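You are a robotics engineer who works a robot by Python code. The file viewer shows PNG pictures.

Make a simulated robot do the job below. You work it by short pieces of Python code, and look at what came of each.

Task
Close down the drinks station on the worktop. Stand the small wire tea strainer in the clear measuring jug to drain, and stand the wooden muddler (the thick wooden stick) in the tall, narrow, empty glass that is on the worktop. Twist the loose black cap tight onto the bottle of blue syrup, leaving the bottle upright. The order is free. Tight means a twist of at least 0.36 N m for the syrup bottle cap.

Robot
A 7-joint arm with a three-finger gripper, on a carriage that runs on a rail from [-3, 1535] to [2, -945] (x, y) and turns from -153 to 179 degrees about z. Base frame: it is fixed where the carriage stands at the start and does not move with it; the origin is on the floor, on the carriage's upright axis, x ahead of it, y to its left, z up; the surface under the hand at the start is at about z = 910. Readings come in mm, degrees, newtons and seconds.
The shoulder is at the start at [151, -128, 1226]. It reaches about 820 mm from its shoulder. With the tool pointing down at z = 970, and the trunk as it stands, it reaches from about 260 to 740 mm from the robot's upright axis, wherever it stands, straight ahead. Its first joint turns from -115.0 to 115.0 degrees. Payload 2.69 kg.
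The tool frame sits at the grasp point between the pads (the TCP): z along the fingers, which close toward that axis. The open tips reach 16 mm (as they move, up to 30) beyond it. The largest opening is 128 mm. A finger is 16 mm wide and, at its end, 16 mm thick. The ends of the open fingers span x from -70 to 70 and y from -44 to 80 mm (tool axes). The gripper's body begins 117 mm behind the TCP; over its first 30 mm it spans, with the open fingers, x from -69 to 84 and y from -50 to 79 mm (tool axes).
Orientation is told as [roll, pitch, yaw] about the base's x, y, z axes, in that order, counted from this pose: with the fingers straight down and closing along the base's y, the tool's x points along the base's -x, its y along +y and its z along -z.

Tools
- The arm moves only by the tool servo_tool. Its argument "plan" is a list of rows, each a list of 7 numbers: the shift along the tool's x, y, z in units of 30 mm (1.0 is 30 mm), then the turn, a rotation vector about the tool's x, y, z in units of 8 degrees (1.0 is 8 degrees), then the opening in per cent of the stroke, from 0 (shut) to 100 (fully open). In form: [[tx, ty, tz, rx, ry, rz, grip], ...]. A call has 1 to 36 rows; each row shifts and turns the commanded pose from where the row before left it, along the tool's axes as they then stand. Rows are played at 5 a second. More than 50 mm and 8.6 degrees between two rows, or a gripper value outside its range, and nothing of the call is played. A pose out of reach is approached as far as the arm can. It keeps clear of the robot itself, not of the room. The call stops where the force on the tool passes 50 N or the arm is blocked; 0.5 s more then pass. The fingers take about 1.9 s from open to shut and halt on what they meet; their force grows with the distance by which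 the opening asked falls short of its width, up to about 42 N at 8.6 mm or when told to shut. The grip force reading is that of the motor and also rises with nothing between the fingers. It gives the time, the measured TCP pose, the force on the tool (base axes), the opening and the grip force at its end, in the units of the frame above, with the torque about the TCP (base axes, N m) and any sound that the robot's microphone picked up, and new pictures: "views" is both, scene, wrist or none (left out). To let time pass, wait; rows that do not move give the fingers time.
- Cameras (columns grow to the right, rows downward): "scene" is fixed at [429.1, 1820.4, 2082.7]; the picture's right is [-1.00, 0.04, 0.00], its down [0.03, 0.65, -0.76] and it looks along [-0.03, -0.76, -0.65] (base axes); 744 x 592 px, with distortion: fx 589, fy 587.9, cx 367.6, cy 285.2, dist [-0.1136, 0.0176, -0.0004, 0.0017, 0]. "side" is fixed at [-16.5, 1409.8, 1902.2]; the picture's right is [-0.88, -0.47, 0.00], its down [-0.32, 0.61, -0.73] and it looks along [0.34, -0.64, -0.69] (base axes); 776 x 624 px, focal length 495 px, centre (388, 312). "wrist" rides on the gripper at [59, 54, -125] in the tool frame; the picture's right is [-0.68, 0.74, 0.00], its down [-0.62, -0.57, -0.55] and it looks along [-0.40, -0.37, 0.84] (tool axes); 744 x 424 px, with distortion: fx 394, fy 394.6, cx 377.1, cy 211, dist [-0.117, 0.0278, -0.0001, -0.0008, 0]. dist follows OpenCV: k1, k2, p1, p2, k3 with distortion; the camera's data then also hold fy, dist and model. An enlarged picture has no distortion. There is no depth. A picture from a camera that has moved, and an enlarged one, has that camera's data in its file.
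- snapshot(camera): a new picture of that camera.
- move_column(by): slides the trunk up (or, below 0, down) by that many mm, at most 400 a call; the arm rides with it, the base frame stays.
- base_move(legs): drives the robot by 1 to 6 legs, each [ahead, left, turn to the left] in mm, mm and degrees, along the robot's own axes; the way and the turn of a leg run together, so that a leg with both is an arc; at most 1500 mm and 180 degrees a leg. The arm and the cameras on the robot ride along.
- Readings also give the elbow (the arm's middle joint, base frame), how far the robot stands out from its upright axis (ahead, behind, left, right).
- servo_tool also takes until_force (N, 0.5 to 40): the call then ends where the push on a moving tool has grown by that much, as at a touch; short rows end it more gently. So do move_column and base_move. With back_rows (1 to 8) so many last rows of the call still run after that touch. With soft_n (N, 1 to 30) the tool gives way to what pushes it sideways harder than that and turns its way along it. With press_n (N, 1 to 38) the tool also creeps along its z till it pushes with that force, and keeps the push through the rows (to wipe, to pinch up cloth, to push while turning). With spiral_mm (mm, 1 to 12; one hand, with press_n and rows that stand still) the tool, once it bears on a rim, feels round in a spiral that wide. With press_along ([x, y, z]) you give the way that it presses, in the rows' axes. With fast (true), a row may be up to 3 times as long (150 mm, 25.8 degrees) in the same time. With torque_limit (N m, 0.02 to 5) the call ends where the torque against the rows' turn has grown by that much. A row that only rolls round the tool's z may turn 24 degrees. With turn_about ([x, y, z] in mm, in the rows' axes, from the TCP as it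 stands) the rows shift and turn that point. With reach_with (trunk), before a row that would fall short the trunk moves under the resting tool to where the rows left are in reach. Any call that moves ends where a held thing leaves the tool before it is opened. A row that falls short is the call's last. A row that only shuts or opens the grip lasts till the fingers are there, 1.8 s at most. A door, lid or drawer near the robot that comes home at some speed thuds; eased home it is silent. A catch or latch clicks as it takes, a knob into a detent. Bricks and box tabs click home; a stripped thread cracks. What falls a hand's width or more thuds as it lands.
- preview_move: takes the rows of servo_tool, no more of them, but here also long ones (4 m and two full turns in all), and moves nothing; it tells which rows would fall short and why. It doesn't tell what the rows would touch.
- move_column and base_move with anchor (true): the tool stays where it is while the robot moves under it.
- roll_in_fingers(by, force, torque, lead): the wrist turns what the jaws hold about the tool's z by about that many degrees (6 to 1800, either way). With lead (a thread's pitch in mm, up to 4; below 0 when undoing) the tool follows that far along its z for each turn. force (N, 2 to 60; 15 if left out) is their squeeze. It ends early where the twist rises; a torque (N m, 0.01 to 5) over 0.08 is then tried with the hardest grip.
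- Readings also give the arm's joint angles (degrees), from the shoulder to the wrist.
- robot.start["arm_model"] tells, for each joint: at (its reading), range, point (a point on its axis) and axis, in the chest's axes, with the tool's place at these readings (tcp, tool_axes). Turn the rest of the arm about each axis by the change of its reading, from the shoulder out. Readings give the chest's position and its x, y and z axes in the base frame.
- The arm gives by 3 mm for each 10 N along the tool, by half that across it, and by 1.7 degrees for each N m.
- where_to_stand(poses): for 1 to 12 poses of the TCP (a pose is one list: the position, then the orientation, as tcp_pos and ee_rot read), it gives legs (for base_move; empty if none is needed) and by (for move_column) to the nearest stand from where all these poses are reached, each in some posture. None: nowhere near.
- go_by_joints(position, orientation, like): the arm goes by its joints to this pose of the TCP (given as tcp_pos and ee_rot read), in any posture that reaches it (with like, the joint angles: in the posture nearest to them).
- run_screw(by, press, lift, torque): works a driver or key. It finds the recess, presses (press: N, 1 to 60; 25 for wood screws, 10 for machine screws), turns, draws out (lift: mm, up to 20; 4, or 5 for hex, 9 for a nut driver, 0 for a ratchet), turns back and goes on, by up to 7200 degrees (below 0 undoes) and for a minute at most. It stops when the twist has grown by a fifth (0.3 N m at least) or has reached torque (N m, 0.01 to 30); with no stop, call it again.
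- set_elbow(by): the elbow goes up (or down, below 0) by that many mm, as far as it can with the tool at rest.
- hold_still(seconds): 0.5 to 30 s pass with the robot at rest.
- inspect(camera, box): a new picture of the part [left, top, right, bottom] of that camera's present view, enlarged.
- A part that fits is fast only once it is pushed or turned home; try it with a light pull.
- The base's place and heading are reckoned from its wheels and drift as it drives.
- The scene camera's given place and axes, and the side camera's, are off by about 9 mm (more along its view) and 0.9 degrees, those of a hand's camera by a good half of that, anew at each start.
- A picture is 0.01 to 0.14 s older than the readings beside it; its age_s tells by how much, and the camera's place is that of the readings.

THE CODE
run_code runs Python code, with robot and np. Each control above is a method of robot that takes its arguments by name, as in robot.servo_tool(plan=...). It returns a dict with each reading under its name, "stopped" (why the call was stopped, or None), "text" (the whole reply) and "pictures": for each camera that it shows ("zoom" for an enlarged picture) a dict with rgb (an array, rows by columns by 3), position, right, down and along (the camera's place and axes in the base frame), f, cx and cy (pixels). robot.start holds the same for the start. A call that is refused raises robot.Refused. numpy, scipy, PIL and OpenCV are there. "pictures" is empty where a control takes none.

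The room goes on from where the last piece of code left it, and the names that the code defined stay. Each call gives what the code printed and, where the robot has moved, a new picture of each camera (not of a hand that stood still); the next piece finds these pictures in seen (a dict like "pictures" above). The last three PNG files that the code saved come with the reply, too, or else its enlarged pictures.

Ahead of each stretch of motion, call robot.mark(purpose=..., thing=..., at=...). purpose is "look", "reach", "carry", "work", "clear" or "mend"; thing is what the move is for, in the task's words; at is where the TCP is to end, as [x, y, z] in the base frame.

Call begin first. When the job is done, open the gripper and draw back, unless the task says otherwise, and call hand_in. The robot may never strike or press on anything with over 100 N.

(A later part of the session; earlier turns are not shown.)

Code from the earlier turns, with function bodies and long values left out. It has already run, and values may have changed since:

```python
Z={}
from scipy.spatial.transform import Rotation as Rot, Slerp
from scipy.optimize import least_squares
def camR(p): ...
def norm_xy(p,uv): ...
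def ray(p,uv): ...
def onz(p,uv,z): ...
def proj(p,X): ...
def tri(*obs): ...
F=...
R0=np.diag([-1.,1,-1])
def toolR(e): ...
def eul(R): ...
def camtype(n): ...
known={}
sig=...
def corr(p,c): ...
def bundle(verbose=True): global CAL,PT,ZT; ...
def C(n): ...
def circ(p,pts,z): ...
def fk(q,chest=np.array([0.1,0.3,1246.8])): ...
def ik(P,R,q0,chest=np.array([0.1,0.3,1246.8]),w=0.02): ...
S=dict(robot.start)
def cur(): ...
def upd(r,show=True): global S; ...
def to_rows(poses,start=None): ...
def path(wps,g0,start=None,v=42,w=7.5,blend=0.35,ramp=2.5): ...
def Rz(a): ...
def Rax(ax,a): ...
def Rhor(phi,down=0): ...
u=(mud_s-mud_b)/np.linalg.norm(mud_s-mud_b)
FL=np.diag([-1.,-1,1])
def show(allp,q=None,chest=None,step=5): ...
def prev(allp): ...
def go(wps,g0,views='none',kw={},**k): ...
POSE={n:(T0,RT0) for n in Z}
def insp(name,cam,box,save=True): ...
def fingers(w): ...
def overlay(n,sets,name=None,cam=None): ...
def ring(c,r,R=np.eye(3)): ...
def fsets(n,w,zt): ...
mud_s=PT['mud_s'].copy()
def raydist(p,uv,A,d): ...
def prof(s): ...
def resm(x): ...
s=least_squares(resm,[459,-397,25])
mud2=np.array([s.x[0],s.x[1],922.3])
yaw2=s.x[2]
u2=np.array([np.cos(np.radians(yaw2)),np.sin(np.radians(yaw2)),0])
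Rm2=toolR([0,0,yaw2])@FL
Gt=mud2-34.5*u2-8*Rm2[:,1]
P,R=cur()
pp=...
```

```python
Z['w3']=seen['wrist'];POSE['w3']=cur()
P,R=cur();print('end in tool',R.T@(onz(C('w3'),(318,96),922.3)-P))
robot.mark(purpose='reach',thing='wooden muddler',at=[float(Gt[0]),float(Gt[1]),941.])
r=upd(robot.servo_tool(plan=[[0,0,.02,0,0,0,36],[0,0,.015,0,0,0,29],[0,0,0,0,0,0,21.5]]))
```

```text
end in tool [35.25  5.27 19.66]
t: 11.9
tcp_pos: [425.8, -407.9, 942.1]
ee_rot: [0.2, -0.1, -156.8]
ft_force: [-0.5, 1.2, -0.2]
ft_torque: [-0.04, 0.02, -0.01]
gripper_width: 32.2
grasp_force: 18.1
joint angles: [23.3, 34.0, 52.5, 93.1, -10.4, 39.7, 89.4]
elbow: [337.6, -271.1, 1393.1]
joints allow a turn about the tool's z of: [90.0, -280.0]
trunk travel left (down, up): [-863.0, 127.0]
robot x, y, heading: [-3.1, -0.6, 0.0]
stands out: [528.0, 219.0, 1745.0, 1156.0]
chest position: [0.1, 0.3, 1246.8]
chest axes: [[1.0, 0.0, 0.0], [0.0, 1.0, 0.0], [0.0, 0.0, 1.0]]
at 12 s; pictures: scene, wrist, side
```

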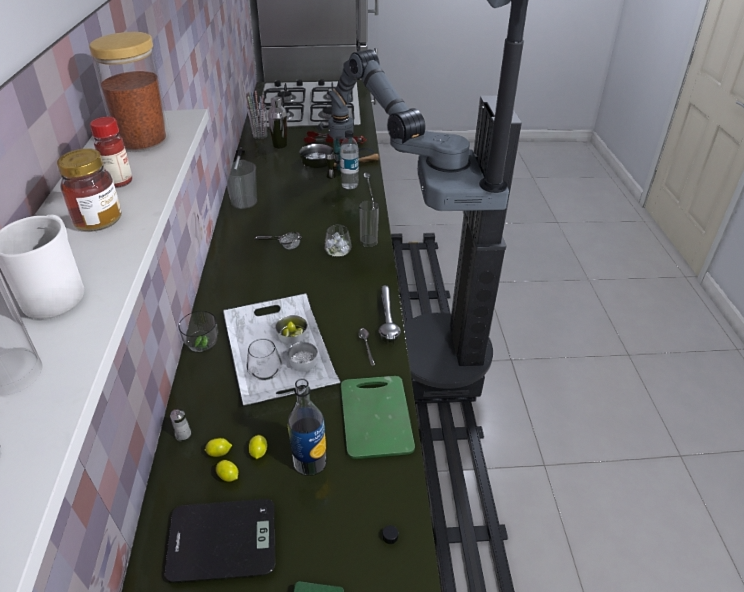

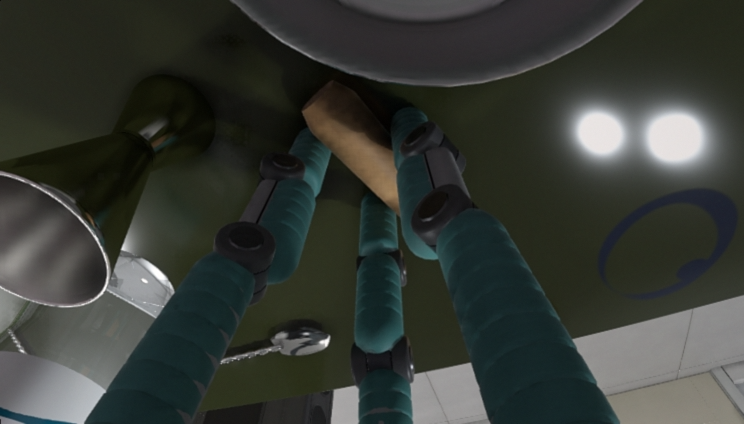

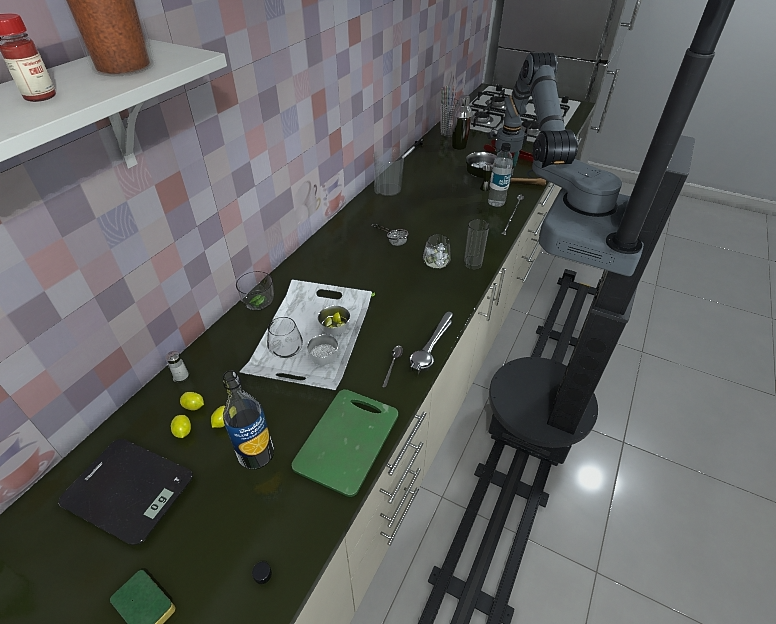

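```python
def segd(X,a,b):
    a=np.array(a,float);b=np.array(b,float);t=np.clip((X-a)@(b-a)/((b-a)@(b-a)),0,1);return np.linalg.norm(X-a-t[:,None]*(b-a),axis=1)
def cyld(X,c,r,top):
    dr=np.linalg.norm(X[:,:2]-c,axis=1)-r;dz=X[:,2]-top
    return np.where((dr>0)&(dz>0),np.hypot(dr,dz),np.maximum(dr,dz))
GL=PT['gl_top'][:2].copy()
mt=np.array([35.3,5.5,19.7]);mh=np.array([-172,5.5,17.5]);MP=np.linspace(mt,mh,12)
phi=122;Rg=Rhor(phi,0.6)@FL
Pg=np.r_[GL,1060+22]-Rg@mh;print(Pg,Rg@(mt-mh))
P,R=cur();g=21.5
p2=path([([P[0],P[1]-3,1060],R,g),([P[0]+30,P[1]+20,1190],toolR([0,-12,35])@FL,g),([510,-170,1290],toolR([0,-48,72])@FL,g),(Pg+[30,-45,22],toolR([0,-84,phi-6])@FL,g),(Pg,Rg,g)],g,ramp=3,blend=.6)
q=np.array(S['joint angles'])
for p,r_,_ in p2:
    q,e=ik(p,r_,q);J=fk(q)[2];X=p+MP@r_.T;B=p+np.array([[0,0,z] for z in (-130,-180,-280)])@r_.T
    print(p.round(),q.round(),'soda',(cyld(X,[394,-249],34,1144).min()-14).round(),(cyld(B,[394,-249],34,1144).min()-65).round(),'sh',(segd(X,J[2]-[0,0,90],J[2]).min()-94).round(),'ua',(segd(X,J[2],J[3]).min()-60).round(),'gl',(cyld(X,GL,32,1060).min()).round())
prev(p2+path([(Pg-[0,0,162],Rg,g)],g,start=(Pg,Rg)));
```

```text
[ 343.11  127.29 1254.17] [ -2.32   3.71 207.27]
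[ 426. -408.  949.] [ 23.  34.  51.  93. -11.  41.  89.] soda 116.0 63.0 sh 375.0 ua 426.0 gl 524.0
[ 426. -409.  970.] [ 24.  33.  48.  93. -12.  44.  88.] soda 117.0 63.0 sh 365.0 ua 418.0 gl 525.0
[ 426. -409. 1004.] [ 25.  32.  44.  93. -13.  50.  87.] soda 117.0 64.0 sh 350.0 ua 403.0 gl 525.0
[ 428. -408. 1045.] [ 26.  31.  39.  91. -14.  58.  83.] soda 117.0 68.0 sh 335.0 ua 385.0 gl 524.0
[ 433. -405. 1086.] [ 28.  29.  34.  89. -15.  66.  77.] soda 115.0 82.0 sh 323.0 ua 366.0 gl 521.0
[ 441. -399. 1126.] [ 30.  26.  31.  86. -14.  75.  70.] soda 112.0 104.0 sh 314.0 ua 349.0 gl 517.0
[ 450. -388. 1162.] [ 33.  23.  28.  82. -14.  84.  63.] soda 105.0 125.0 sh 306.0 ua 331.0 gl 511.0
[ 459. -369. 1189.] [ 35.  21.  26.  79. -13.  92.  56.] soda 96.0 141.0 sh 297.0 ua 313.0 gl 499.0
[ 467. -343. 1210.] [ 37.  18.  25.  79. -11.  98.  49.] soda 86.0 148.0 sh 284.0 ua 297.0 gl 481.0
[ 475. -312. 1225.] [ 38.  16.  23.  79.  -9. 103.  43.] soda 74.0 151.0 sh 270.0 ua 282.0 gl 458.0
[ 482. -281. 1239.] [ 39.  14.  22.  80.  -7. 108.  37.] soda 61.0 154.0 sh 259.0 ua 269.0 gl 437.0
[ 490. -249. 1254.] [ 39.  12.  22.  81.  -5. 113.  31.] soda 49.0 158.0 sh 251.0 ua 259.0 gl 420.0
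[ 498. -217. 1268.] [ 40.   9.  22.  81.  -4. 118.  25.] soda 40.0 164.0 sh 246.0 ua 251.0 gl 405.0
[ 501. -186. 1279.] [ 40.   7.  22.  83.  -2. 122.  20.] soda 32.0 166.0 sh 240.0 ua 243.0 gl 388.0
[ 496. -153. 1286.] [ 41.   4.  22.  86.  -2. 125.  15.] soda 30.0 164.0 sh 228.0 ua 233.0 gl 364.0
[ 483. -120. 1287.] [ 41.   1.  21.  90.  -2. 128.   9.] soda 39.0 157.0 sh 211.0 ua 221.0 gl 331.0
[ 465.  -87. 1285.] [ 41.  -2.  21.  96.  -2. 130.   3.] soda 63.0 148.0 sh 190.0 ua 209.0 gl 291.0
[ 447.  -54. 1284.] [ 41.  -5.  21. 102.  -2. 131.  -2.] soda 98.0 141.0 sh 173.0 ua 198.0 gl 248.0
[ 429.  -21. 1282.] [ 40.  -8.  22. 108.  -1. 132.  -8.] soda 140.0 138.0 sh 161.0 ua 190.0 gl 202.0
[ 411.   13. 1280.] [ 38. -11.  23. 113.  -1. 132. -13.] soda 185.0 136.0 sh 155.0 ua 184.0 gl 154.0
[ 393.   46. 1277.] [ 36. -14.  25. 117.   1. 132. -18.] soda 232.0 133.0 sh 153.0 ua 181.0 gl 105.0
[ 374.   79. 1271.] [ 33. -17.  27. 122.   3. 130. -23.] soda 279.0 118.0 sh 156.0 ua 180.0 gl 58.0
[ 357.  106. 1263.] [ 30. -19.  30. 126.   5. 128. -27.] soda 318.0 111.0 sh 160.0 ua 180.0 gl 30.0
[ 347.  122. 1256.] [ 28. -20.  33. 127.   7. 127. -29.] soda 341.0 111.0 sh 163.0 ua 182.0 gl 24.0
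[ 343.  127. 1254.] [ 28. -21.  33. 128.   8. 126. -30.] soda 348.0 112.0 sh 165.0 ua 182.0 gl 22.0
x1 32 every row is in reach
at 12 s; pictures: scene, wrist, side
```

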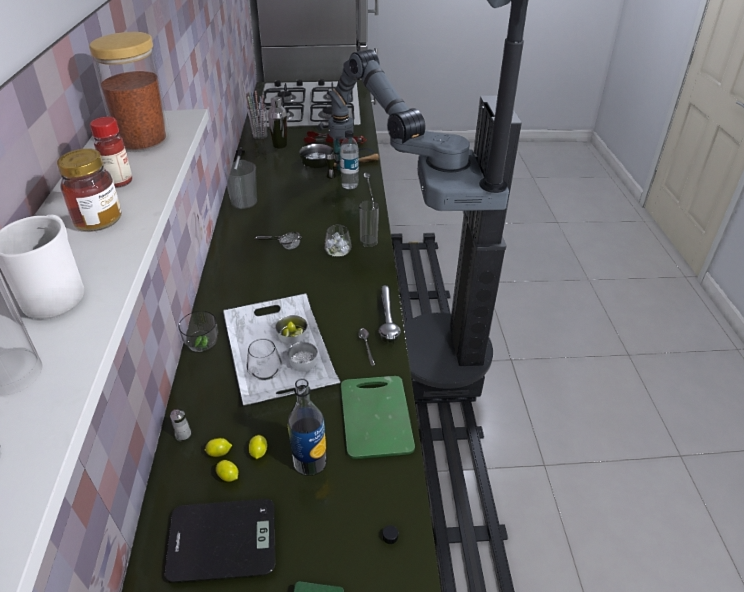

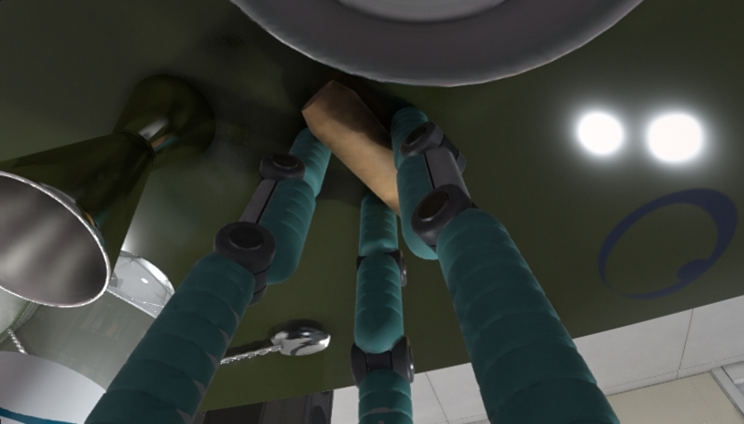

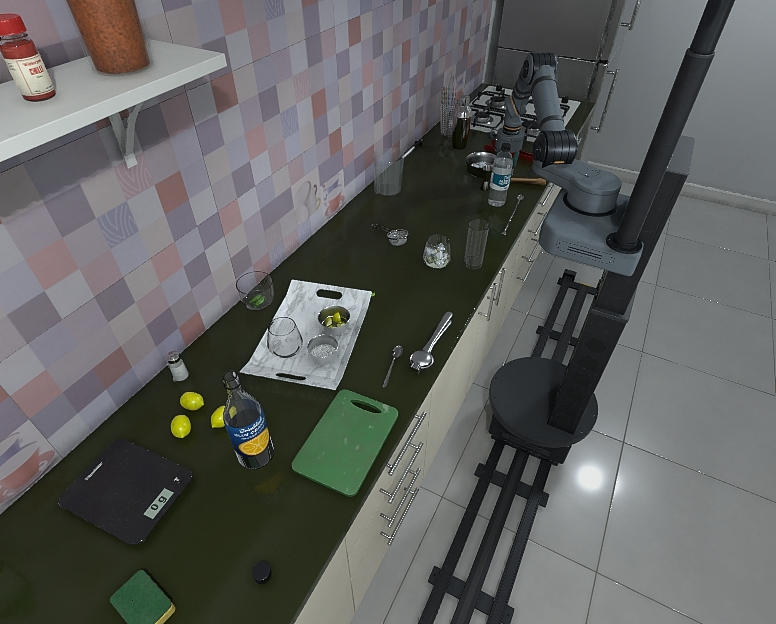

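```python
Rg=Rhor(phi,-0.5)@FL;Pg=np.r_[GL,1060+22]-Rg@mh
p2=path([([P[0],P[1]-3,1060],R,g),([P[0]+30,P[1]+20,1205],toolR([0,-12,35])@FL,g),([505,-170,1308],toolR([0,-48,72])@FL,g),(Pg+[30,-45,24],toolR([0,-84,phi-6])@FL,g),(Pg,Rg,g)],g,ramp=3,blend=.6)
pr=prev(p2)
if not pr.get('would fall short'):
    robot.mark(purpose='carry',thing='wooden muddler',at=[float(Pg[0]),float(Pg[1]),1096.])
    r=upd(robot.servo_tool(plan=to_rows(p2)))
    insp('s4','scene',[310,120,430,255]);insp('d4','side',[425,135,555,275])
```

```text
x1 26 every row is in reach
t: 17.6
tcp_pos: [342.3, 125.4, 1252.9]
ee_rot: [-150.3, 89.5, 151.8]
ft_force: [-0.2, -0.3, 0.3]
ft_torque: [-0.02, 0.04, -0.02]
gripper_width: 32.2
grasp_force: 17.6
joint angles: [30.1, -23.4, 34.7, 127.3, 7.9, 126.8, -30.5]
elbow: [386.3, -100.8, 1461.7]
joints allow a turn about the tool's z of: [200.0, -150.0]
trunk travel left (down, up): [-863.0, 127.0]
robot x, y, heading: [-3.1, -0.6, 0.0]
stands out: [551.0, 218.0, 1745.0, 1156.0]
chest position: [0.1, 0.3, 1246.5]
chest axes: [[1.0, 0.0, 0.0], [0.0, 1.0, 0.0], [0.0, 0.0, 1.0]]
at 18 s; pictures: scene, wrist, side, s4.png, d4.png
```

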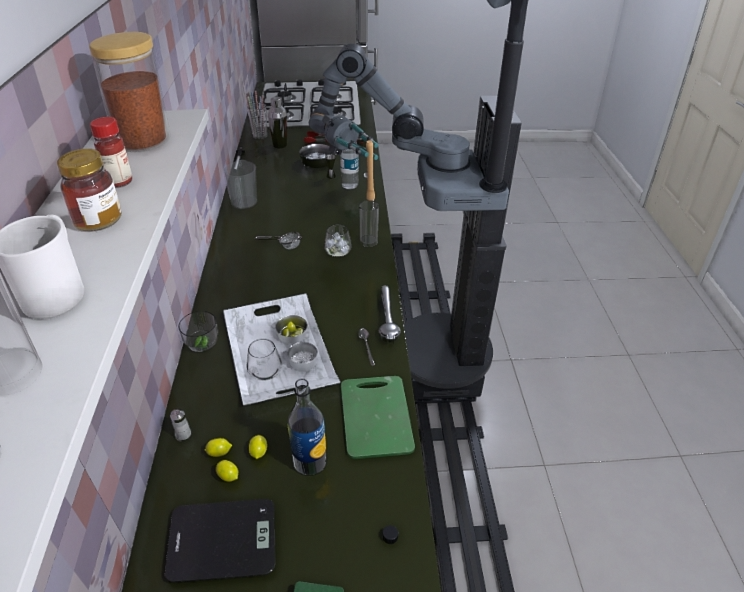

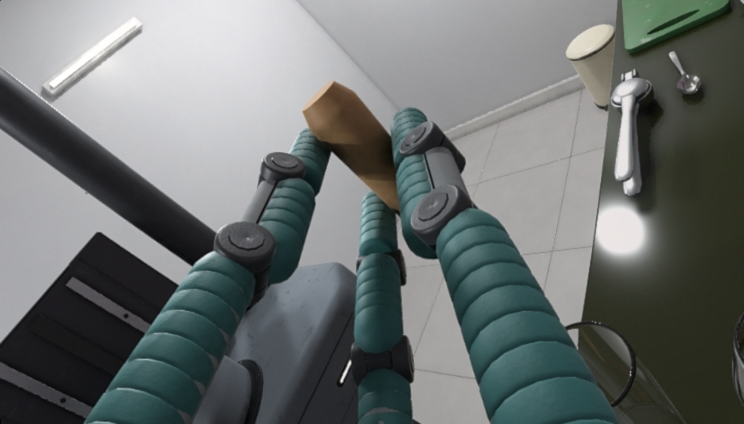

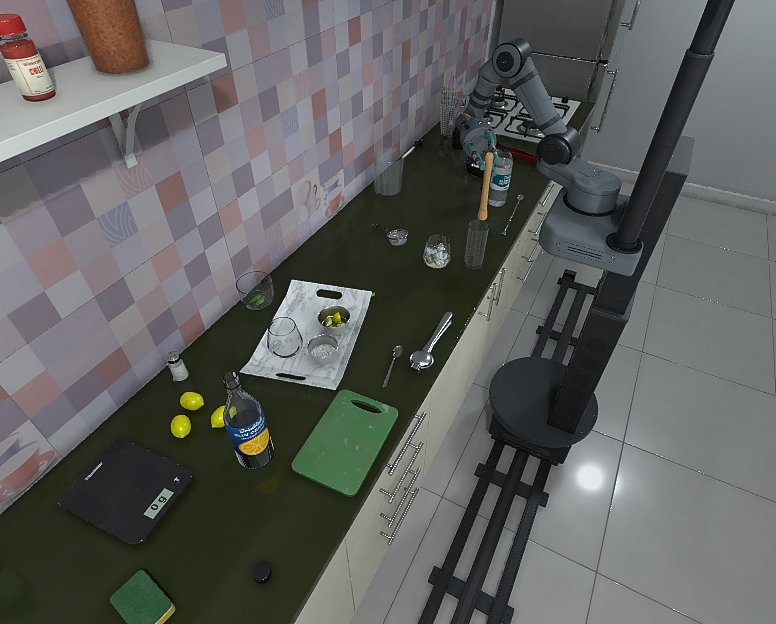

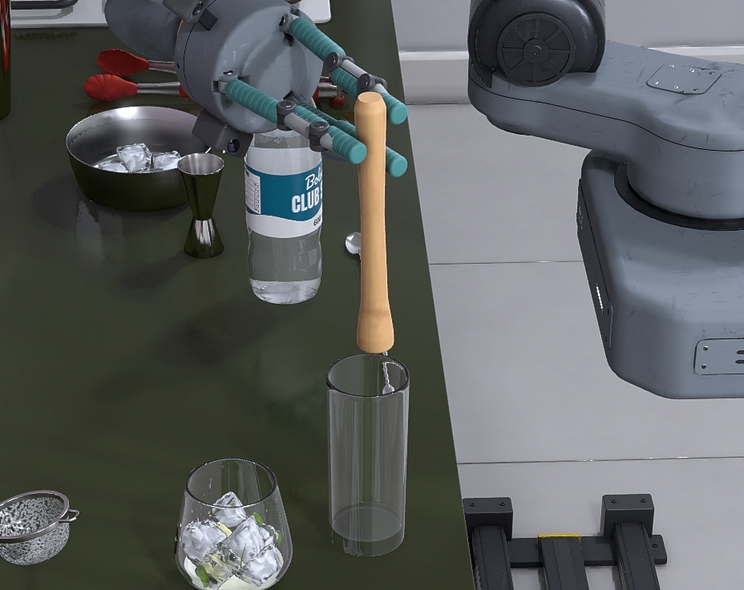

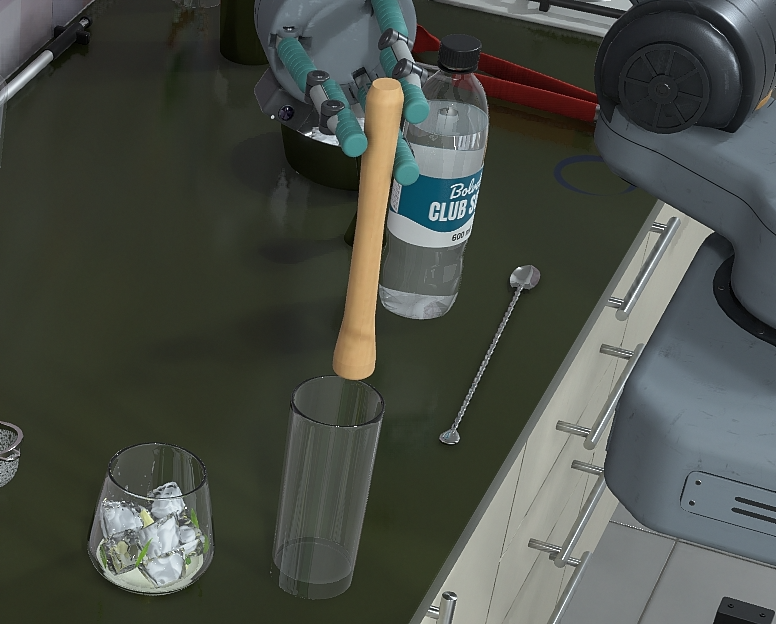

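```python
Z['w4']=seen['wrist'];POSE['w4']=cur();P,R=cur()
for k,f,a,b in zip(('t4','l4','r4'),fingers(32.2),[(358.5,154.5),(399,167),(399,114.5)],[(356,145),(407.5,173.5),(417.5,112)]):
    print(k,R.T@(tri((C('s4'),a),(C('d4'),b))[0]-P),f)
    F[k]=[('s4',a),('d4',b)];known[k]=(P+R@np.r_[f,29],1.0);sig[k]=1.5
bundle(False)
top=tri((C('s4'),(370,97.5)),(C('d4'),(386,84)))[0];bot=tri((C('s4'),(376,343)),(C('d4'),(353.5,367)))[0]
print(top,bot,np.linalg.norm(top-bot),R.T@(top-P),R.T@(bot-P),PT['gl_top'])
print(circ(C('w4'),[(566,326),(590,322),(620,338),(635,368),(615,404)],1060))
print(tri((C('s4'),(368,375.5)),(C('d4'),(337.5,401))))
for z in (918,922,926): print(z,onz(C('s_gl'),(402,459),z)-PT['gl_top'],np.linalg.norm((onz(C('d_gl'),(372,527),z)-PT['gl_top'])[:2]))
```

```text
t4 [-0.32 23.2  26.42] [ 0.  24.1]
l4 [-20.27 -11.94  26.95] [-20.87 -12.05]
r4 [ 20.03 -12.45  25.92] [ 20.87 -12.05]
[[ 2.09 -1.5   7.36  1.18  0.5   0.12]
 [-0.97 -3.43  7.69 -0.09  0.18 -0.19]
 [ 4.33  3.84 -1.41 -0.71  0.26 -0.75]] 910.3884651320068 [2.91 2.55 6.05 0.07 0.08 0.15 2.27 2.29 4.6  0.09 0.07 0.14 0.66 0.74 1.31 0.13 0.09 0.13 1.44] 22.58122270526676
[ 338.48  146.43 1288.53] [ 332.49  141.11 1085.89] 202.8036562970658 [35.51  7.78 20.11] [-167.15    0.76   17.26] [ 338.69  144.86 1059.65]
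(array([339.7 , 144.05]), np.float64(64.3), array([ 0.2,  0.1, -1.1,  1.1, -0.4]))
(array([ 338.61,  145.55, 1059.82]), [0.0, 0.0])
918 [   1.29   19.95 -141.65] 20.511396840709867
922 [   1.59   25.63 -137.65] 25.725460353778534
926 [   1.89   31.31 -133.65] 30.94863541255268
at 18 s; pictures: none, as the robot has not moved
```

```python
for a,b in [((319,126),(333,105)),((286,104),(318,77))]: print('knuckle',R.T@(tri((C('s4'),a),(C('d4'),b))[0]-P))
ax=(top-bot)/np.linalg.norm(top-bot);cr=np.cross(ax,[0,0,1]);dR=Rot.from_rotvec(cr).as_matrix()
Rv=dR@R;mh2=R.T@(top-206*ax-P)
GL=np.array([339.,144.8]);off=8*(-.55*Rv[:,1]-.83*Rv[:,2]);off[2]=0
def Pm(z,o=off): return np.r_[GL,z]+o-Rv@mh2
print(Pm(924.5))
robot.mark(purpose='carry',thing='wooden muddler',at=[float(x) for x in Pm(924.5)])
r=go([(Pm(1060,off*.3),Rv,g),(Pm(1000),Rv,g),(Pm(934),Rv,g)],g,v=30,ramp=3)
if not r['stopped']:
    r=go([(Pm(922),Rv,g)],g,v=2,ramp=1,kw=dict(until_force=2.5))
insp('s5','scene',[305,165,415,255]);insp('d5','side',[425,180,540,275]);
```

```text
knuckle [  7.62  30.49 -11.4 ]
knuckle [  7.9   31.48 -52.73]
[ 343.69  116.75 1094.46]
t: 19.6
tcp_pos: [346.2, 114.7, 1105.0]
ee_rot: [116.9, 87.5, 59.0]
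ft_force: [0.1, -0.2, -0.3]
ft_torque: [0.0, 0.05, -0.04]
gripper_width: 32.2
grasp_force: 17.9
joint angles: [28.9, -20.0, 65.4, 116.9, 14.1, 108.9, -39.0]
elbow: [470.5, -117.0, 1332.5]
joints allow a turn about the tool's z of: [210.0, -130.0]
trunk travel left (down, up): [-863.0, 127.0]
robot x, y, heading: [-3.1, -0.6, 0.0]
stands out: [558.0, 219.0, 1745.0, 1156.0]
chest position: [0.1, 0.2, 1246.5]
chest axes: [[1.0, 0.0, 0.0], [0.0, 1.0, 0.0001], [0.0, -0.0001, 1.0]]
t: 21.8
tcp_pos: [344.6, 116.3, 1093.0]
ee_rot: [111.5, 87.9, 53.6]
ft_force: [0.1, -1.3, 0.1]
ft_torque: [0.0, -0.02, 0.02]
gripper_width: 32.2
grasp_force: 17.7
joint angles: [28.6, -20.0, 67.3, 116.4, 15.2, 107.2, -38.8]
elbow: [473.8, -116.3, 1326.0]
joints allow a turn about the tool's z of: [210.0, -130.0]
trunk travel left (down, up): [-863.0, 127.0]
robot x, y, heading: [-3.1, -0.6, 0.0]
stands out: [559.0, 219.0, 1745.0, 1156.0]
chest position: [-0.0, 0.2, 1246.4]
chest axes: [[1.0, 0.0, 0.0001], [0.0, 1.0, 0.0001], [-0.0001, -0.0001, 1.0]]
stopped in row 8: the force on the tool changed by as much as was asked; the commanded pose now lies on the row's line, as far along as the tool got
at 22 s; pictures: scene, wrist, side, s5.png, d5.png
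```

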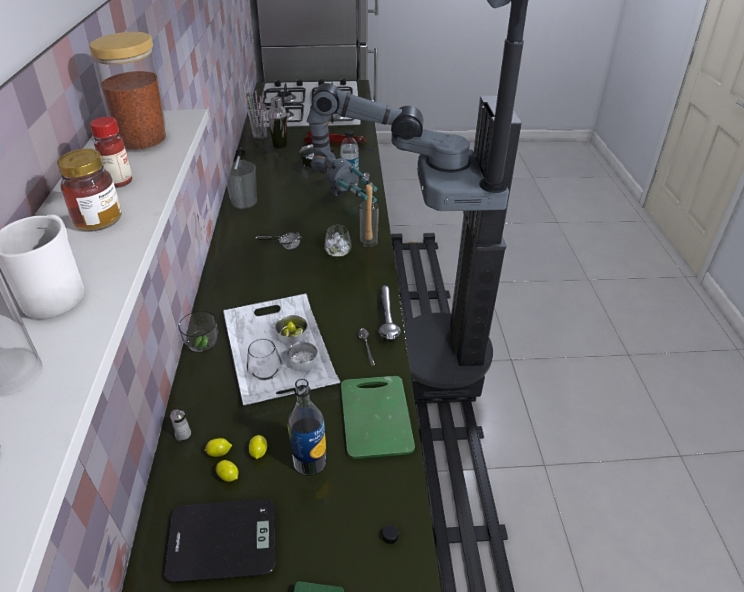

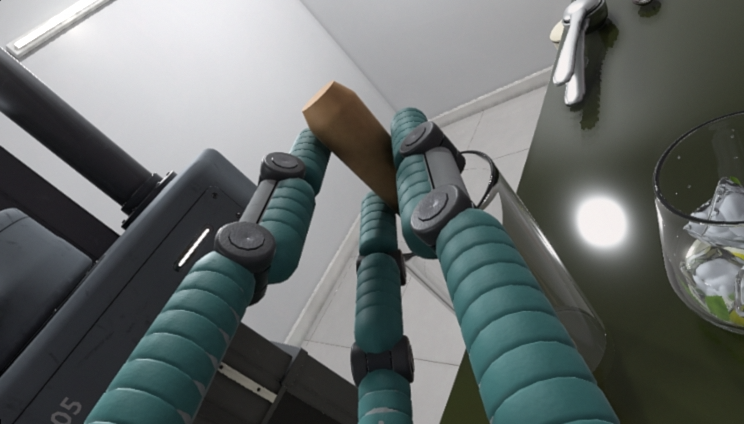

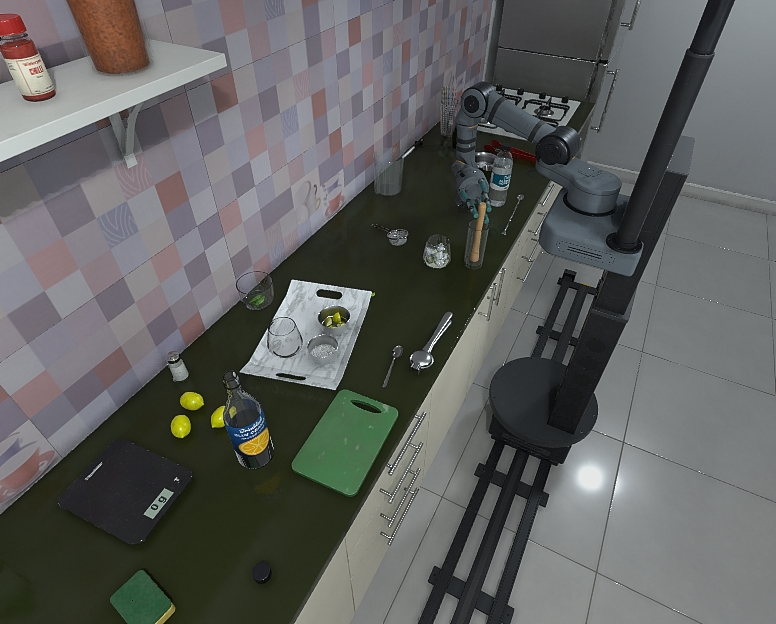

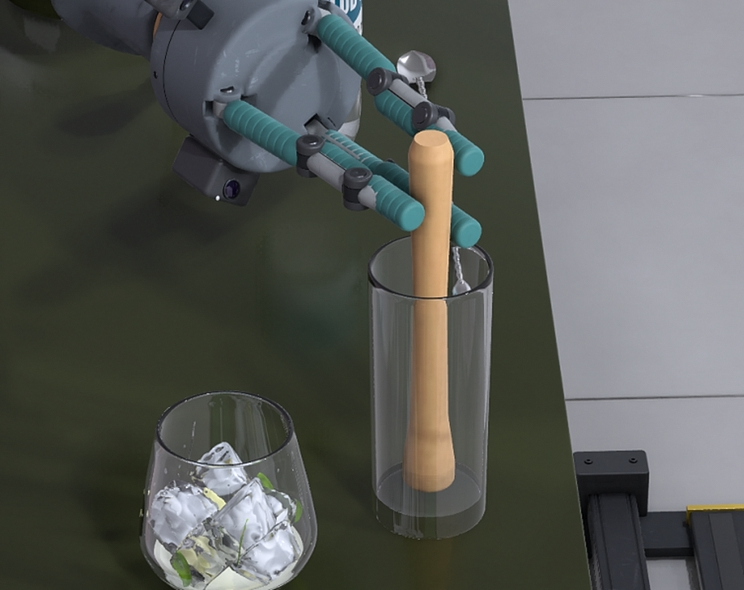

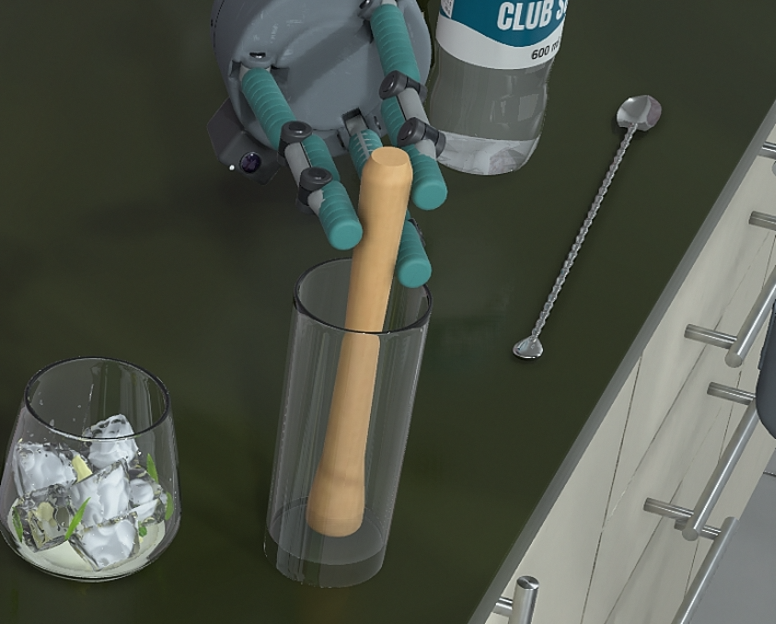

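```python
print(PT['str_tip'],PT['str_hook'],PT['str_c'],PT['jug_top'],PT['jug_bot'],ZT)
def strR(yaw,pit,rol): # columns: a (tip->hook), lateral, normal(up)
    return Rz(yaw)@Rax([0,1,0],-pit)@Rax([1,0,0],rol)
ringobs={'s_str':[(368.5,289),(556.5,242),(505,214),(425,318),(400,246),(450,222),(500,300),(540,272),(385,310)],
         'd_str':[(331.5,314),(549.5,286),(470,253),(405,348),(370,276),(420,258),(480,335),(530,312),(350,338),(520,261)]}
def ress(x):
    c=x[:3];R=strR(*x[3:6]);rad=x[6];L=x[7];r=[]
    for n,uvs in ringobs.items():
        for uv in uvs:
            o,d=ray(C(n),uv);X=o+d*((c-o)@R[:,2])/(d@R[:,2]);r.append(np.linalg.norm(X-c)-rad)
    tip=c-L*R[:,0]-x[8]*R[:,2]
    for n,uv in (('s_str',(141,268)),('d_str',(181,205))): r+=list((proj(C(n),tip)-uv)*.3)
    hk=c+x[9]*R[:,0]-x[8]*R[:,2]
    for n,uv in (('s_str',(576,268)),('d_str',(531,341))): r+=list((proj(C(n),hk)-uv)*.2)
    r.append((tip[2]-911.5)*.5)
    return r
s=least_squares(ress,[612,155,945,156,15,0,37,143,2,54]);print(s.x,np.round(s.fun,1));SX=s.x
Rs=strR(*SX[3:6]);Sc=SX[:3];Stip=Sc-SX[7]*Rs[:,0]-SX[8]*Rs[:,2];print(Stip)
def inplane(n,uv,off=None):
    off=SX[8] if off is None else off
    o,d=ray(C(n),uv);c=Sc-off*Rs[:,2];return Rs.T@(o+d*((c-o)@Rs[:,2])/(d@Rs[:,2])-Stip)
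for n,uvs in (('s_str',[(162,257),(250,258),(357,260),(150,277),(250,277),(333,276)]),('d_str',[(209,201),(280,227),(352,257),(181,219),(260,247),(329,270)])):
    print([inplane(n,uv).round(1)[:2].tolist() for uv in uvs])
for n in ('s_str','d_str'):
    overlay(n,[(ring(Sc,SX[6],Rs),(255,0,0)),(ring(Sc-34*Rs[:,2],22,Rs),(0,255,0)),(ring(Sc-22*Rs[:,2],31,Rs),(0,255,0)),(np.array([Stip,Stip+197*Rs[:,0]]),(255,255,0))])
```

```text
[735.98 102.72 911.55] [563.77 179.75 960.44] [608.72 154.29 944.97] [ 801.3  -145.61 1055.02] [ 801.17 -145.81  912.46] 910.3884651320068
[608.23 156.07 946.68 156.72  13.6    0.68  35.5  143.07   1.7   47.42] [ 0.4  0.4 -0.2  0.1  0.9  0.8  0.9  0.1 -0.5 -0.2  0.8 -0.4  0.  -0.9  0.  -1.2 -0.2 -0.  -1.  -0.   0.   0.  -0.  -0.2  0.3  0.3 -0.2 -0.1]
[735.59 101.25 911.38]
[[5.0, 7.8], [45.2, 7.2], [93.4, 6.0], [7.7, -6.2], [52.6, -6.0], [88.8, -5.1]]
[[6.1, 7.6], [46.1, 8.1], [87.8, 6.8], [9.8, -7.3], [53.4, -6.0], [89.2, -4.2]]
at 22 s; pictures: s_str_o.png, d_str_o.png
```

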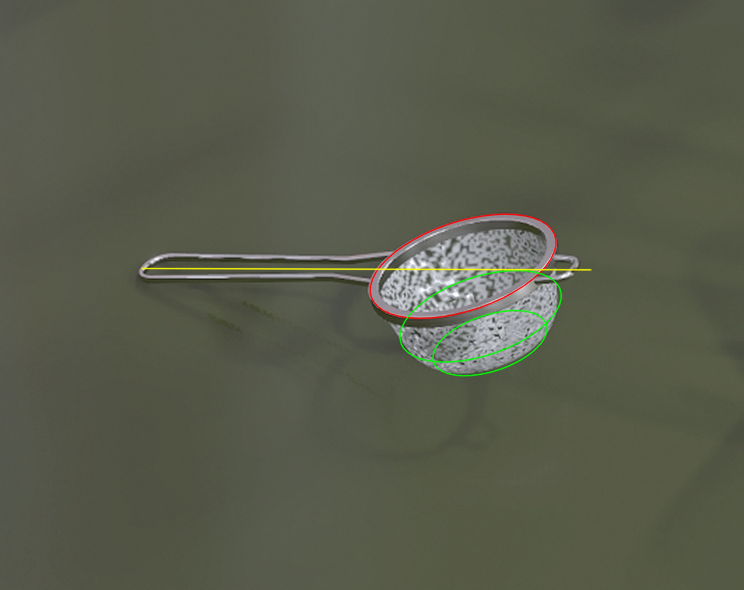

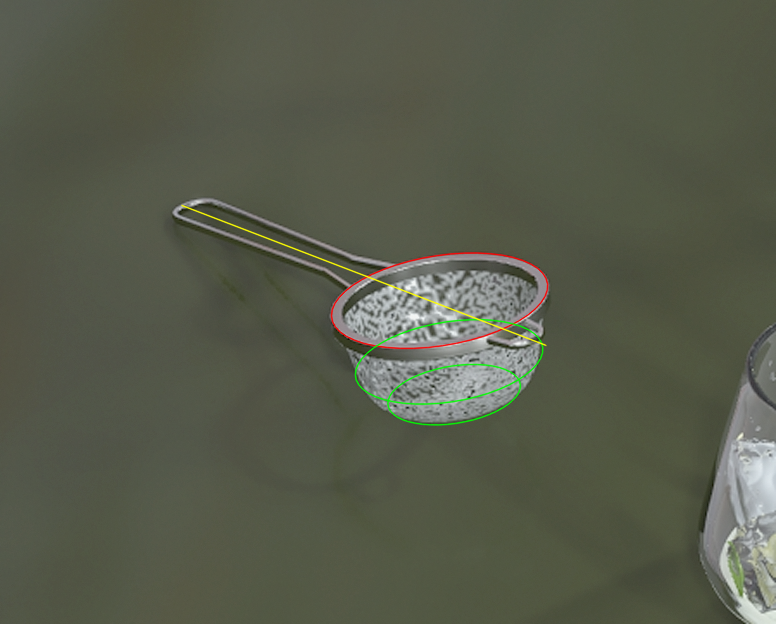

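```python
from scipy.optimize import minimize
def tipz(w): # finger end beyond TCP
    return np.interp(w,[0,19,32,57,70,128],[22,26.3,28,29.7,29.8,16])
def gripper_pts(w):
    r=w/2+8;zt=tipz(w);pts=[]
    for d in np.array([[0,1],[-.866,-.5],[.866,-.5]]):
        t=np.array([-d[1],d[0]])
        for z in np.linspace(zt-5,zt-80,16): pts.append([*(r*d),z,8])
        for z in (zt-39,zt-80):
            for k in (-3,3): pts.append([*((r+7.3)*d+k*t),z,8.3])
        for a in np.linspace(0,1,10): pts.append([*((r+7+(45-r-7)*a)*d),zt-80+(-117-zt+80)*a,8.5])
    for a in np.linspace(0,2*np.pi,24,endpoint=False):
        for z in (-125,-160): pts.append([50*np.cos(a),50*np.sin(a),z,8])
    pts.append([63,58,-135,22])
    return np.array(pts)
def strainer_pts():
    p=[[s,y,0] for s in np.linspace(0,105,15) for y in (-8,8)]
    for a in np.linspace(0,2*np.pi,20,endpoint=False):
        for rr,z in ((36,2),(31,-20),(22,-32)): p.append([143+rr*np.cos(a),rr*np.sin(a),z])
    p+=[[191.5,0,0],[189,7,0],[189,-7,0]]
    return np.array(p)
SP=strainer_pts();JC=np.array([801.3,-145.7])
def jugd(X):
    q=np.c_[np.linalg.norm(X[:,:2]-JC,axis=1),X[:,2],0*X[:,2]];return segd(q,[49.5,912,0],[58.3,1054,0])-1.2
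def jugin(X):
    rr=np.linalg.norm(X[:,:2]-JC,axis=1);d=jugd(X);out=(rr>49.5+8.8*(X[:,2]-912)/142)&(X[:,2]<1054);return np.where(out,-d-2.4,d)
def grasp_tf(sc,tilt,flip=False):
    Rt=Rz(SX[3]-180)@Rax([0,1,0],tilt)@R0@(FL if flip else np.eye(3))
    c=Stip+sc*Rs[:,0];P=c-5.2*Rt[:,1]
    # lowest finger 1 mm above the table
    lo=min((P+Rt@np.r_[f,tipz(26)])[2] for f in fingers(26));P=P+Rt[:,2]*(lo-(ZT+1.2))/-Rt[2,2]
    return P,Rt,(Stip+SP@Rs.T-P)@Rt,Rt.T@Rs[:,0]
GP=np.r_[gripper_pts(26),gripper_pts(32)]
def best(sc,tilt,maxlean,phi=-23):
    P,Rt,St,at=grasp_tf(sc,tilt)
    def pose(x): return np.r_[JC,1090]+x[:3],Rhor(phi,x[3])@Rz(x[4])
    def cons(x):
        p,R=pose(x);return np.r_[jugd(p+GP[:,:3]@R.T)-GP[:,3]-2.5,jugin(p+St@R.T)-2,maxlean-np.degrees(np.arccos(-(R@at)[2]))]
    def obj(x):
        p,R=pose(x);return (p+St@R.T)[:,2].min()-914
    out=[]
    for x0 in ([0,0,40,0,0],[10,0,40,10,0],[-40,0,40,-10,0],[-20,20,40,-5,15],[-20,-20,40,-5,-15]):
        s=minimize(obj,x0,constraints={'type':'ineq','fun':cons},method='COBYLA',options=dict(rhobeg=2,maxiter=400))
        if cons(s.x).min()>-.2: out.append((round(s.fun,1),s.x.round(1)))
    return sorted(out,key=lambda a:a[0])[:3]
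for tilt in (0,7):
    P_,Rt,_,_=grasp_tf(37,tilt);print('tilt',tilt,P_,'wrist',P_-280*Rt[:,2])
    for ml in (5,20,28,38): print(ml,best(37,tilt,ml))
```

```text
tilt 0 [700.5  110.69 938.8 ] wrist [ 700.5   110.69 1218.8 ]
5 [(np.float64(24.0), array([-35.6,  18.6,  -0.8,  -9.2,  -2.4])), (np.float64(24.0), array([-35.6,  18.6,  -0.8,  -9.2,  -2.4])), (np.float64(24.1), array([-35.7,   8.8,  -0.8,  -9.1,  -2.2]))]
20 [(np.float64(22.1), array([-30.5,  21.5,  -3.1,  -5.4,  -6.5])), (np.float64(22.1), array([-30.5,  21.5,  -3.1,  -5.4,  -6.5])), (np.float64(25.0), array([ 3.7, -8.5, -3.4,  5.6, -5.8]))]
28 [(np.float64(20.9), array([ 22.6,   9.4, -13.7,  13.4,  -7.6])), (np.float64(21.4), array([ 14.4,   8.1, -13.2,  13.3,  -8. ])), (np.float64(21.4), array([ 14.5,   8.6, -13.2,  13.3,  -8. ]))]
38 [(np.float64(19.7), array([ 20.7, -11. , -18.6,  17.1,  -7.6])), (np.float64(19.7), array([ 20.7, -11. , -18.6,  17.1,  -7.6])), (np.float64(20.6), array([ 15.7,   8.9, -17.3,  16.1,  -9.7]))]
tilt 7 [702.84 109.68 940.82] wrist [ 734.19   96.2  1218.73]
5 [(np.float64(19.3), array([-31.3,  10.7,  -3.3,  -2. ,  -1.9])), (np.float64(19.4), array([-24. ,  19.7,  -3.2,  -1.9,  -1.7])), (np.float64(19.6), array([-22.6,  -0.3,  -3. ,  -1.9,  -1.6]))]
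20 [(np.float64(11.3), array([ -7.9,   9.7, -14.5,  12.6,  -5.5])), (np.float64(11.3), array([ -7.9,   9.8, -14.5,  12.6,  -5.5])), (np.float64(11.3), array([ -8. ,   9.4, -14.5,  12.6,  -5.5]))]
28 [(np.float64(10.0), array([ 15.6,   3.4, -21.7,  20.4,  -7.5])), (np.float64(10.7), array([ -6.5,  11.7, -16.7,  14.9,  -6.9])), (np.float64(10.7), array([ -6.5,  11.7, -16.7,  14.9,  -6.9]))]
38 [(np.float64(8.4), array([ 18.6,  -8.1, -29. ,  26.4,  -6.2])), (np.float64(10.7), array([ -6.5,  11.7, -16.7,  14.9,  -6.9])), (np.float64(10.7), array([ -6.5,  11.7, -16.7,  14.9,  -6.9]))]
at 22 s; pictures: none, as the robot has not moved
```

```python
P,R=cur()
for tilt in (5,6.5):
    Ps,Rt,St,at=grasp_tf(37,tilt)
    pa=path([(P-35*R[:,2]+[0,0,8],R,32),([470,95,1125],toolR([0,55,-50]),32),(Ps-75*Rt[:,2]+[-8,0,0],Rt,33)],32)
    pb=path([(Ps,Rt,33)],33,start=pa[-1][:2])
    print('tilt',tilt);q=show(pa+pb,step=4);prev(pa+pb)
    for ph in (-60,-40,-23,0,20):
        Rj=Rhor(ph,12)@Rz(-5);Pj=np.r_[JC,1076]+Rz(ph+23)@[-8,9.5,0]
        pc=path([(Ps+[-25,0,80],Rt,20),(Pj+[0,0,165],Rj,20)],20,start=pb[-1][:2])
        pd=path([(Pj,Rj,20)],20,start=pc[-1][:2])
        print(' phi',ph)
        if tilt==5: show(pc+pd,q=q,step=4)
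        prev(pa+pb+pc+pd)
```

```text
tilt 5
0 [ 349.  110. 1095.] [ 29. -20.  67. 115.  13. 109. -38.] 0.0 sh [ 197.  -76. 1246.] el [ 472. -123. 1325.] wr [ 498. -128. 1091.]
4 [ 426.   92. 1115.] [ 26. -19.  51. 102.   7. 109. -17.] 0.0 sh [ 201.  -69. 1246.] el [ 443. -102. 1401.] wr [ 581. -120. 1211.]
8 [ 527.   98. 1098.] [ 17. -18.  49.  77.  -4. 106.  -0.] 0.0 sh [ 210.  -45. 1246.] el [ 449.  -42. 1410.] wr [ 659.  -38. 1303.]
12 [ 646.  105. 1041.] [  6. -14.  61.  48. -19.  99.   4.] 0.0 sh [ 216.  -16. 1246.] el [ 482.   23. 1353.] wr [ 711.   57. 1309.]
16 [ 700.  108. 1009.] [  0. -12.  69.  36. -26.  95.   5.] 0.0 sh [ 217.   -1. 1246.] el [ 493.   53. 1315.] wr [ 723.   98. 1288.]
20 [702. 110. 940.] [  1. -12.  78.  34. -22.  86.   9.] 0.0 sh [ 217.   -1. 1246.] el [ 500.   55. 1273.] wr [ 725.  100. 1219.]
x1 21 every row is in reach
 phi -60
0 [700. 110. 948.] [  2. -13.  76.  37. -22.  85.   9.] 0.0 sh [ 217.   -4. 1246.] el [ 498.   54. 1283.] wr [ 722.  100. 1227.]
4 [ 694.   77. 1050.] [ 10. -26.  54.  59. -29.  77.  24.] 0.0 sh [ 215.  -27. 1246.] el [ 458.   43. 1387.] wr [ 677.  106. 1328.]
8 [ 733.   -1. 1121.] [ 14. -34.  45.  70. -57.  70.  55.] 0.0 sh [ 213.  -37. 1246.] el [ 428.   43. 1423.] wr [ 639.  121. 1355.]
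12 [ 773.  -79. 1191.] [ 16. -37.  48.  71. -89.  78.  79.] 0.0 sh [ 211.  -43. 1246.] el [ 431.   42. 1414.] wr [ 638.  122. 1333.]
16 [ 801. -133. 1241.] [  16.  -33.   55.   65. -111.   88.   87.] 0.0 sh [ 211.  -42. 1246.] el [ 454.   36. 1383.] wr [ 664.  104. 1299.]
20 [ 801. -133. 1141.] [  17.  -35.   67.   64. -114.   87.   99.] 0.0 sh [ 210.  -45. 1246.] el [ 475.   42. 1325.] wr [ 664.  104. 1199.]
23 [ 801. -133. 1076.] [  15.  -33.   77.   59. -116.   87.  104.] 0.0 sh [ 211.  -41. 1246.] el [ 485.   47. 1277.] wr [ 664.  104. 1134.]
x2 23 every row is in reach
 phi -40
0 [700. 110. 948.] [  2. -13.  76.  37. -22.  85.   9.] 0.0 sh [ 217.   -4. 1246.] el [ 498.   54. 1283.] wr [ 722.  100. 1227.]
4 [ 695.   73. 1053.] [ 13. -29.  51.  64. -27.  72.  24.] 0.0 sh [ 213.  -34. 1246.] el [ 450.   35. 1398.] wr [ 667.   98. 1331.]
8 [ 736.  -11. 1130.] [ 23. -44.  40.  81. -58.  55.  62.] 0.0 sh [ 205.  -61. 1246.] el [ 401.   13. 1446.] wr [ 605.   90. 1355.]
12 [ 778.  -96. 1207.] [  36.  -58.   42.   86. -102.   61.   96.] 0.0 sh [ 186.  -93. 1246.] el [ 388.  -13. 1438.] wr [ 580.   64. 1324.]
16 [ 796. -134. 1234.] [  41.  -61.   47.   84. -120.   70.  106.] 0.0 sh [ 178. -104. 1246.] el [ 398.  -25. 1417.] wr [ 587.   42. 1292.]
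20 [ 796. -134. 1105.] [  43.  -63.   65.   80. -129.   74.  121.] 0.0 sh [ 175. -107. 1246.] el [ 434.  -13. 1334.] wr [ 587.   42. 1163.]
22 [ 796. -134. 1076.] [  42.  -62.   70.   78. -131.   75.  123.] 0.0 sh [ 176. -105. 1246.] el [ 441.  -10. 1312.] wr [ 587.   42. 1134.]
x2 22 every row is in reach
 phi -23
0 [700. 110. 948.] [  2. -13.  76.  37. -22.  85.   9.] 0.0 sh [ 217.   -4. 1246.] el [ 498.   54. 1283.] wr [ 722.  100. 1227.]
4 [ 695.   73. 1053.] [ 15. -31.  50.  66. -25.  69.  23.] 0.0 sh [ 212.  -39. 1246.] el [ 446.   28. 1403.] wr [ 662.   89. 1331.]
8 [ 735.  -12. 1130.] [ 30. -49.  36.  88. -55.  42.  61.] 0.0 sh [ 196.  -78. 1246.] el [ 383.  -13. 1457.] wr [ 584.   57. 1356.]
12 [ 775.  -98. 1207.] [  57.  -76.   41.   87. -109.   44.  105.] 0.0 sh [ 145. -132. 1246.] el [ 348.  -63. 1441.] wr [ 542.    4. 1325.]
16 [ 793. -136. 1234.] [  68.  -83.   48.   82. -132.   51.  118.] 0.0 sh [ 119. -145. 1246.] el [ 347.  -83. 1414.] wr [ 541.  -29. 1292.]
20 [ 793. -136. 1105.] [  71.  -86.   67.   77. -145.   60.  130.] 0.0 sh [ 112. -148. 1246.] el [ 380.  -74. 1329.] wr [ 541.  -29. 1163.]
22 [ 793. -136. 1076.] [  70.  -86.   71.   75. -147.   62.  132.] 0.0 sh [ 114. -147. 1246.] el [ 386.  -72. 1307.] wr [ 541.  -29. 1134.]
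x2 22 every row is in reach
 phi 0
0 [700. 110. 948.] [  2. -13.  76.  37. -22.  85.   9.] 0.0 sh [ 217.   -4. 1246.] el [ 498.   54. 1284.] wr [ 722.  100. 1227.]
4 [ 695.   71. 1055.] [ 17. -33.  49.  69. -21.  64.  19.] 0.0 sh [ 210.  -46. 1246.] el [ 441.   17. 1409.] wr [ 656.   76. 1332.]
8 [ 734.  -15. 1131.] [ 37. -51.  33.  94. -43.  26.  49.] 0.0 sh [ 186.  -93. 1246.] el [ 367.  -46. 1467.] wr [ 567.    6. 1355.]
12 [ 773. -101. 1207.] [  95. -103.   53.   61.  -91.   11.   88.] 0.0 sh [  45. -156. 1246.] el [ 294. -121. 1389.] wr [ 519.  -89. 1324.]
16 [ 790. -140. 1234.] [ 112. -113.   69.   35. -164.    3.  158.] 0.4 sh [   1. -145. 1246.] el [ 282. -142. 1316.] wr [ 517. -140. 1292.]
20 [ 790. -140. 1105.] [ 112. -113.   97.    6. -139.    1.  134.] 1.5 sh [   1. -145. 1246.] el [ 282. -143. 1179.] wr [ 518. -140. 1162.]
22 [ 790. -140. 1076.] [ 110. -111.  102.    2. -151.    2.  145.] 0.1 sh [   7. -148. 1246.] el [ 281. -144. 1155.] wr [ 516. -140. 1134.]
x2 22 every row is in reach
 phi 20
0 [700. 110. 948.] [  2. -13.  76.  37. -22.  85.   9.] 0.0 sh [ 217.   -4. 1246.] el [ 498.   54. 1284.] wr [ 722.  100. 1227.]
4 [ 693.   74. 1052.] [ 18. -33.  49.  69. -18.  64.  15.] 0.0 sh [ 209.  -49. 1246.] el [ 442.   12. 1408.] wr [ 657.   68. 1329.]
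8 [ 729.   -7. 1122.] [ 39. -50.  34.  92. -11.  23.  14.] 0.0 sh [ 181. -100. 1246.] el [ 368.  -65. 1464.] wr [ 573.  -26. 1354.]
12 [ 764.  -88. 1192.] [  99. -100.   57.   51.   39.   18.  -51.] 0.0 sh [  35. -155. 1246.] el [ 296. -150. 1372.] wr [ 528. -145. 1331.]
16 [ 789. -144. 1241.] [106. -96.  78.  13.  59.  36. -86.] 0.0 sh [  17. -151. 1246.] el [ 301. -199. 1269.] wr [ 532. -238. 1299.]
20 [ 789. -144. 1141.] [105. -95.  94.   2.  68.  34. -96.] 0.0 sh [  19. -152. 1246.] el [ 299. -199. 1190.] wr [ 532. -238. 1199.]
23 [ 789. -144. 1076.] [ 101.  -92.  102.    2.   81.   33. -110.] 0.0 sh [  29. -154. 1246.] el [ 300. -199. 1155.] wr [ 532. -238. 1134.]
x2 23 every row is in reach
tilt 6.5
0 [ 349.  110. 1095.] [ 29. -20.  67. 115.  13. 109. -38.] 0.0 sh [ 197.  -76. 1246.] el [ 472. -123. 1325.] wr [ 498. -128. 1091.]
4 [ 424.   91. 1115.] [ 26. -19.  51. 102.   7. 109. -18.] 0.0 sh [ 201.  -69. 1246.] el [ 443. -102. 1400.] wr [ 580. -121. 1209.]
8 [ 526.   98. 1099.] [ 17. -18.  49.  77.  -4. 107.  -1.] 0.0 sh [ 210.  -46. 1246.] el [ 450.  -43. 1409.] wr [ 660.  -41. 1302.]
12 [ 648.  104. 1041.] [  5. -13.  64.  44. -20. 104.   2.] 0.0 sh [ 216.  -14. 1246.] el [ 487.   22. 1343.] wr [ 718.   53. 1307.]
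16 [ 702.  107. 1009.] [ -3.  -6.  74.  25. -29. 104.  -1.] 0.0 sh [ 217.   10. 1246.] el [ 499.   56. 1290.] wr [ 732.   94. 1288.]
20 [703. 110. 941.] [ -2.  -8.  82.  24. -25.  95.   4.] 0.0 sh [ 217.    7. 1246.] el [ 502.   57. 1251.] wr [ 732.   97. 1219.]
x1 21 every row is in reach
 phi -60
x2 23 every row is in reach
 phi -40
x2 22 every row is in reach
 phi -23
x2 22 every row is in reach
 phi 0
x2 23 every row is in reach
 phi 20
x2 23 every row is in reach
at 22 s; pictures: scene, wrist, side
```

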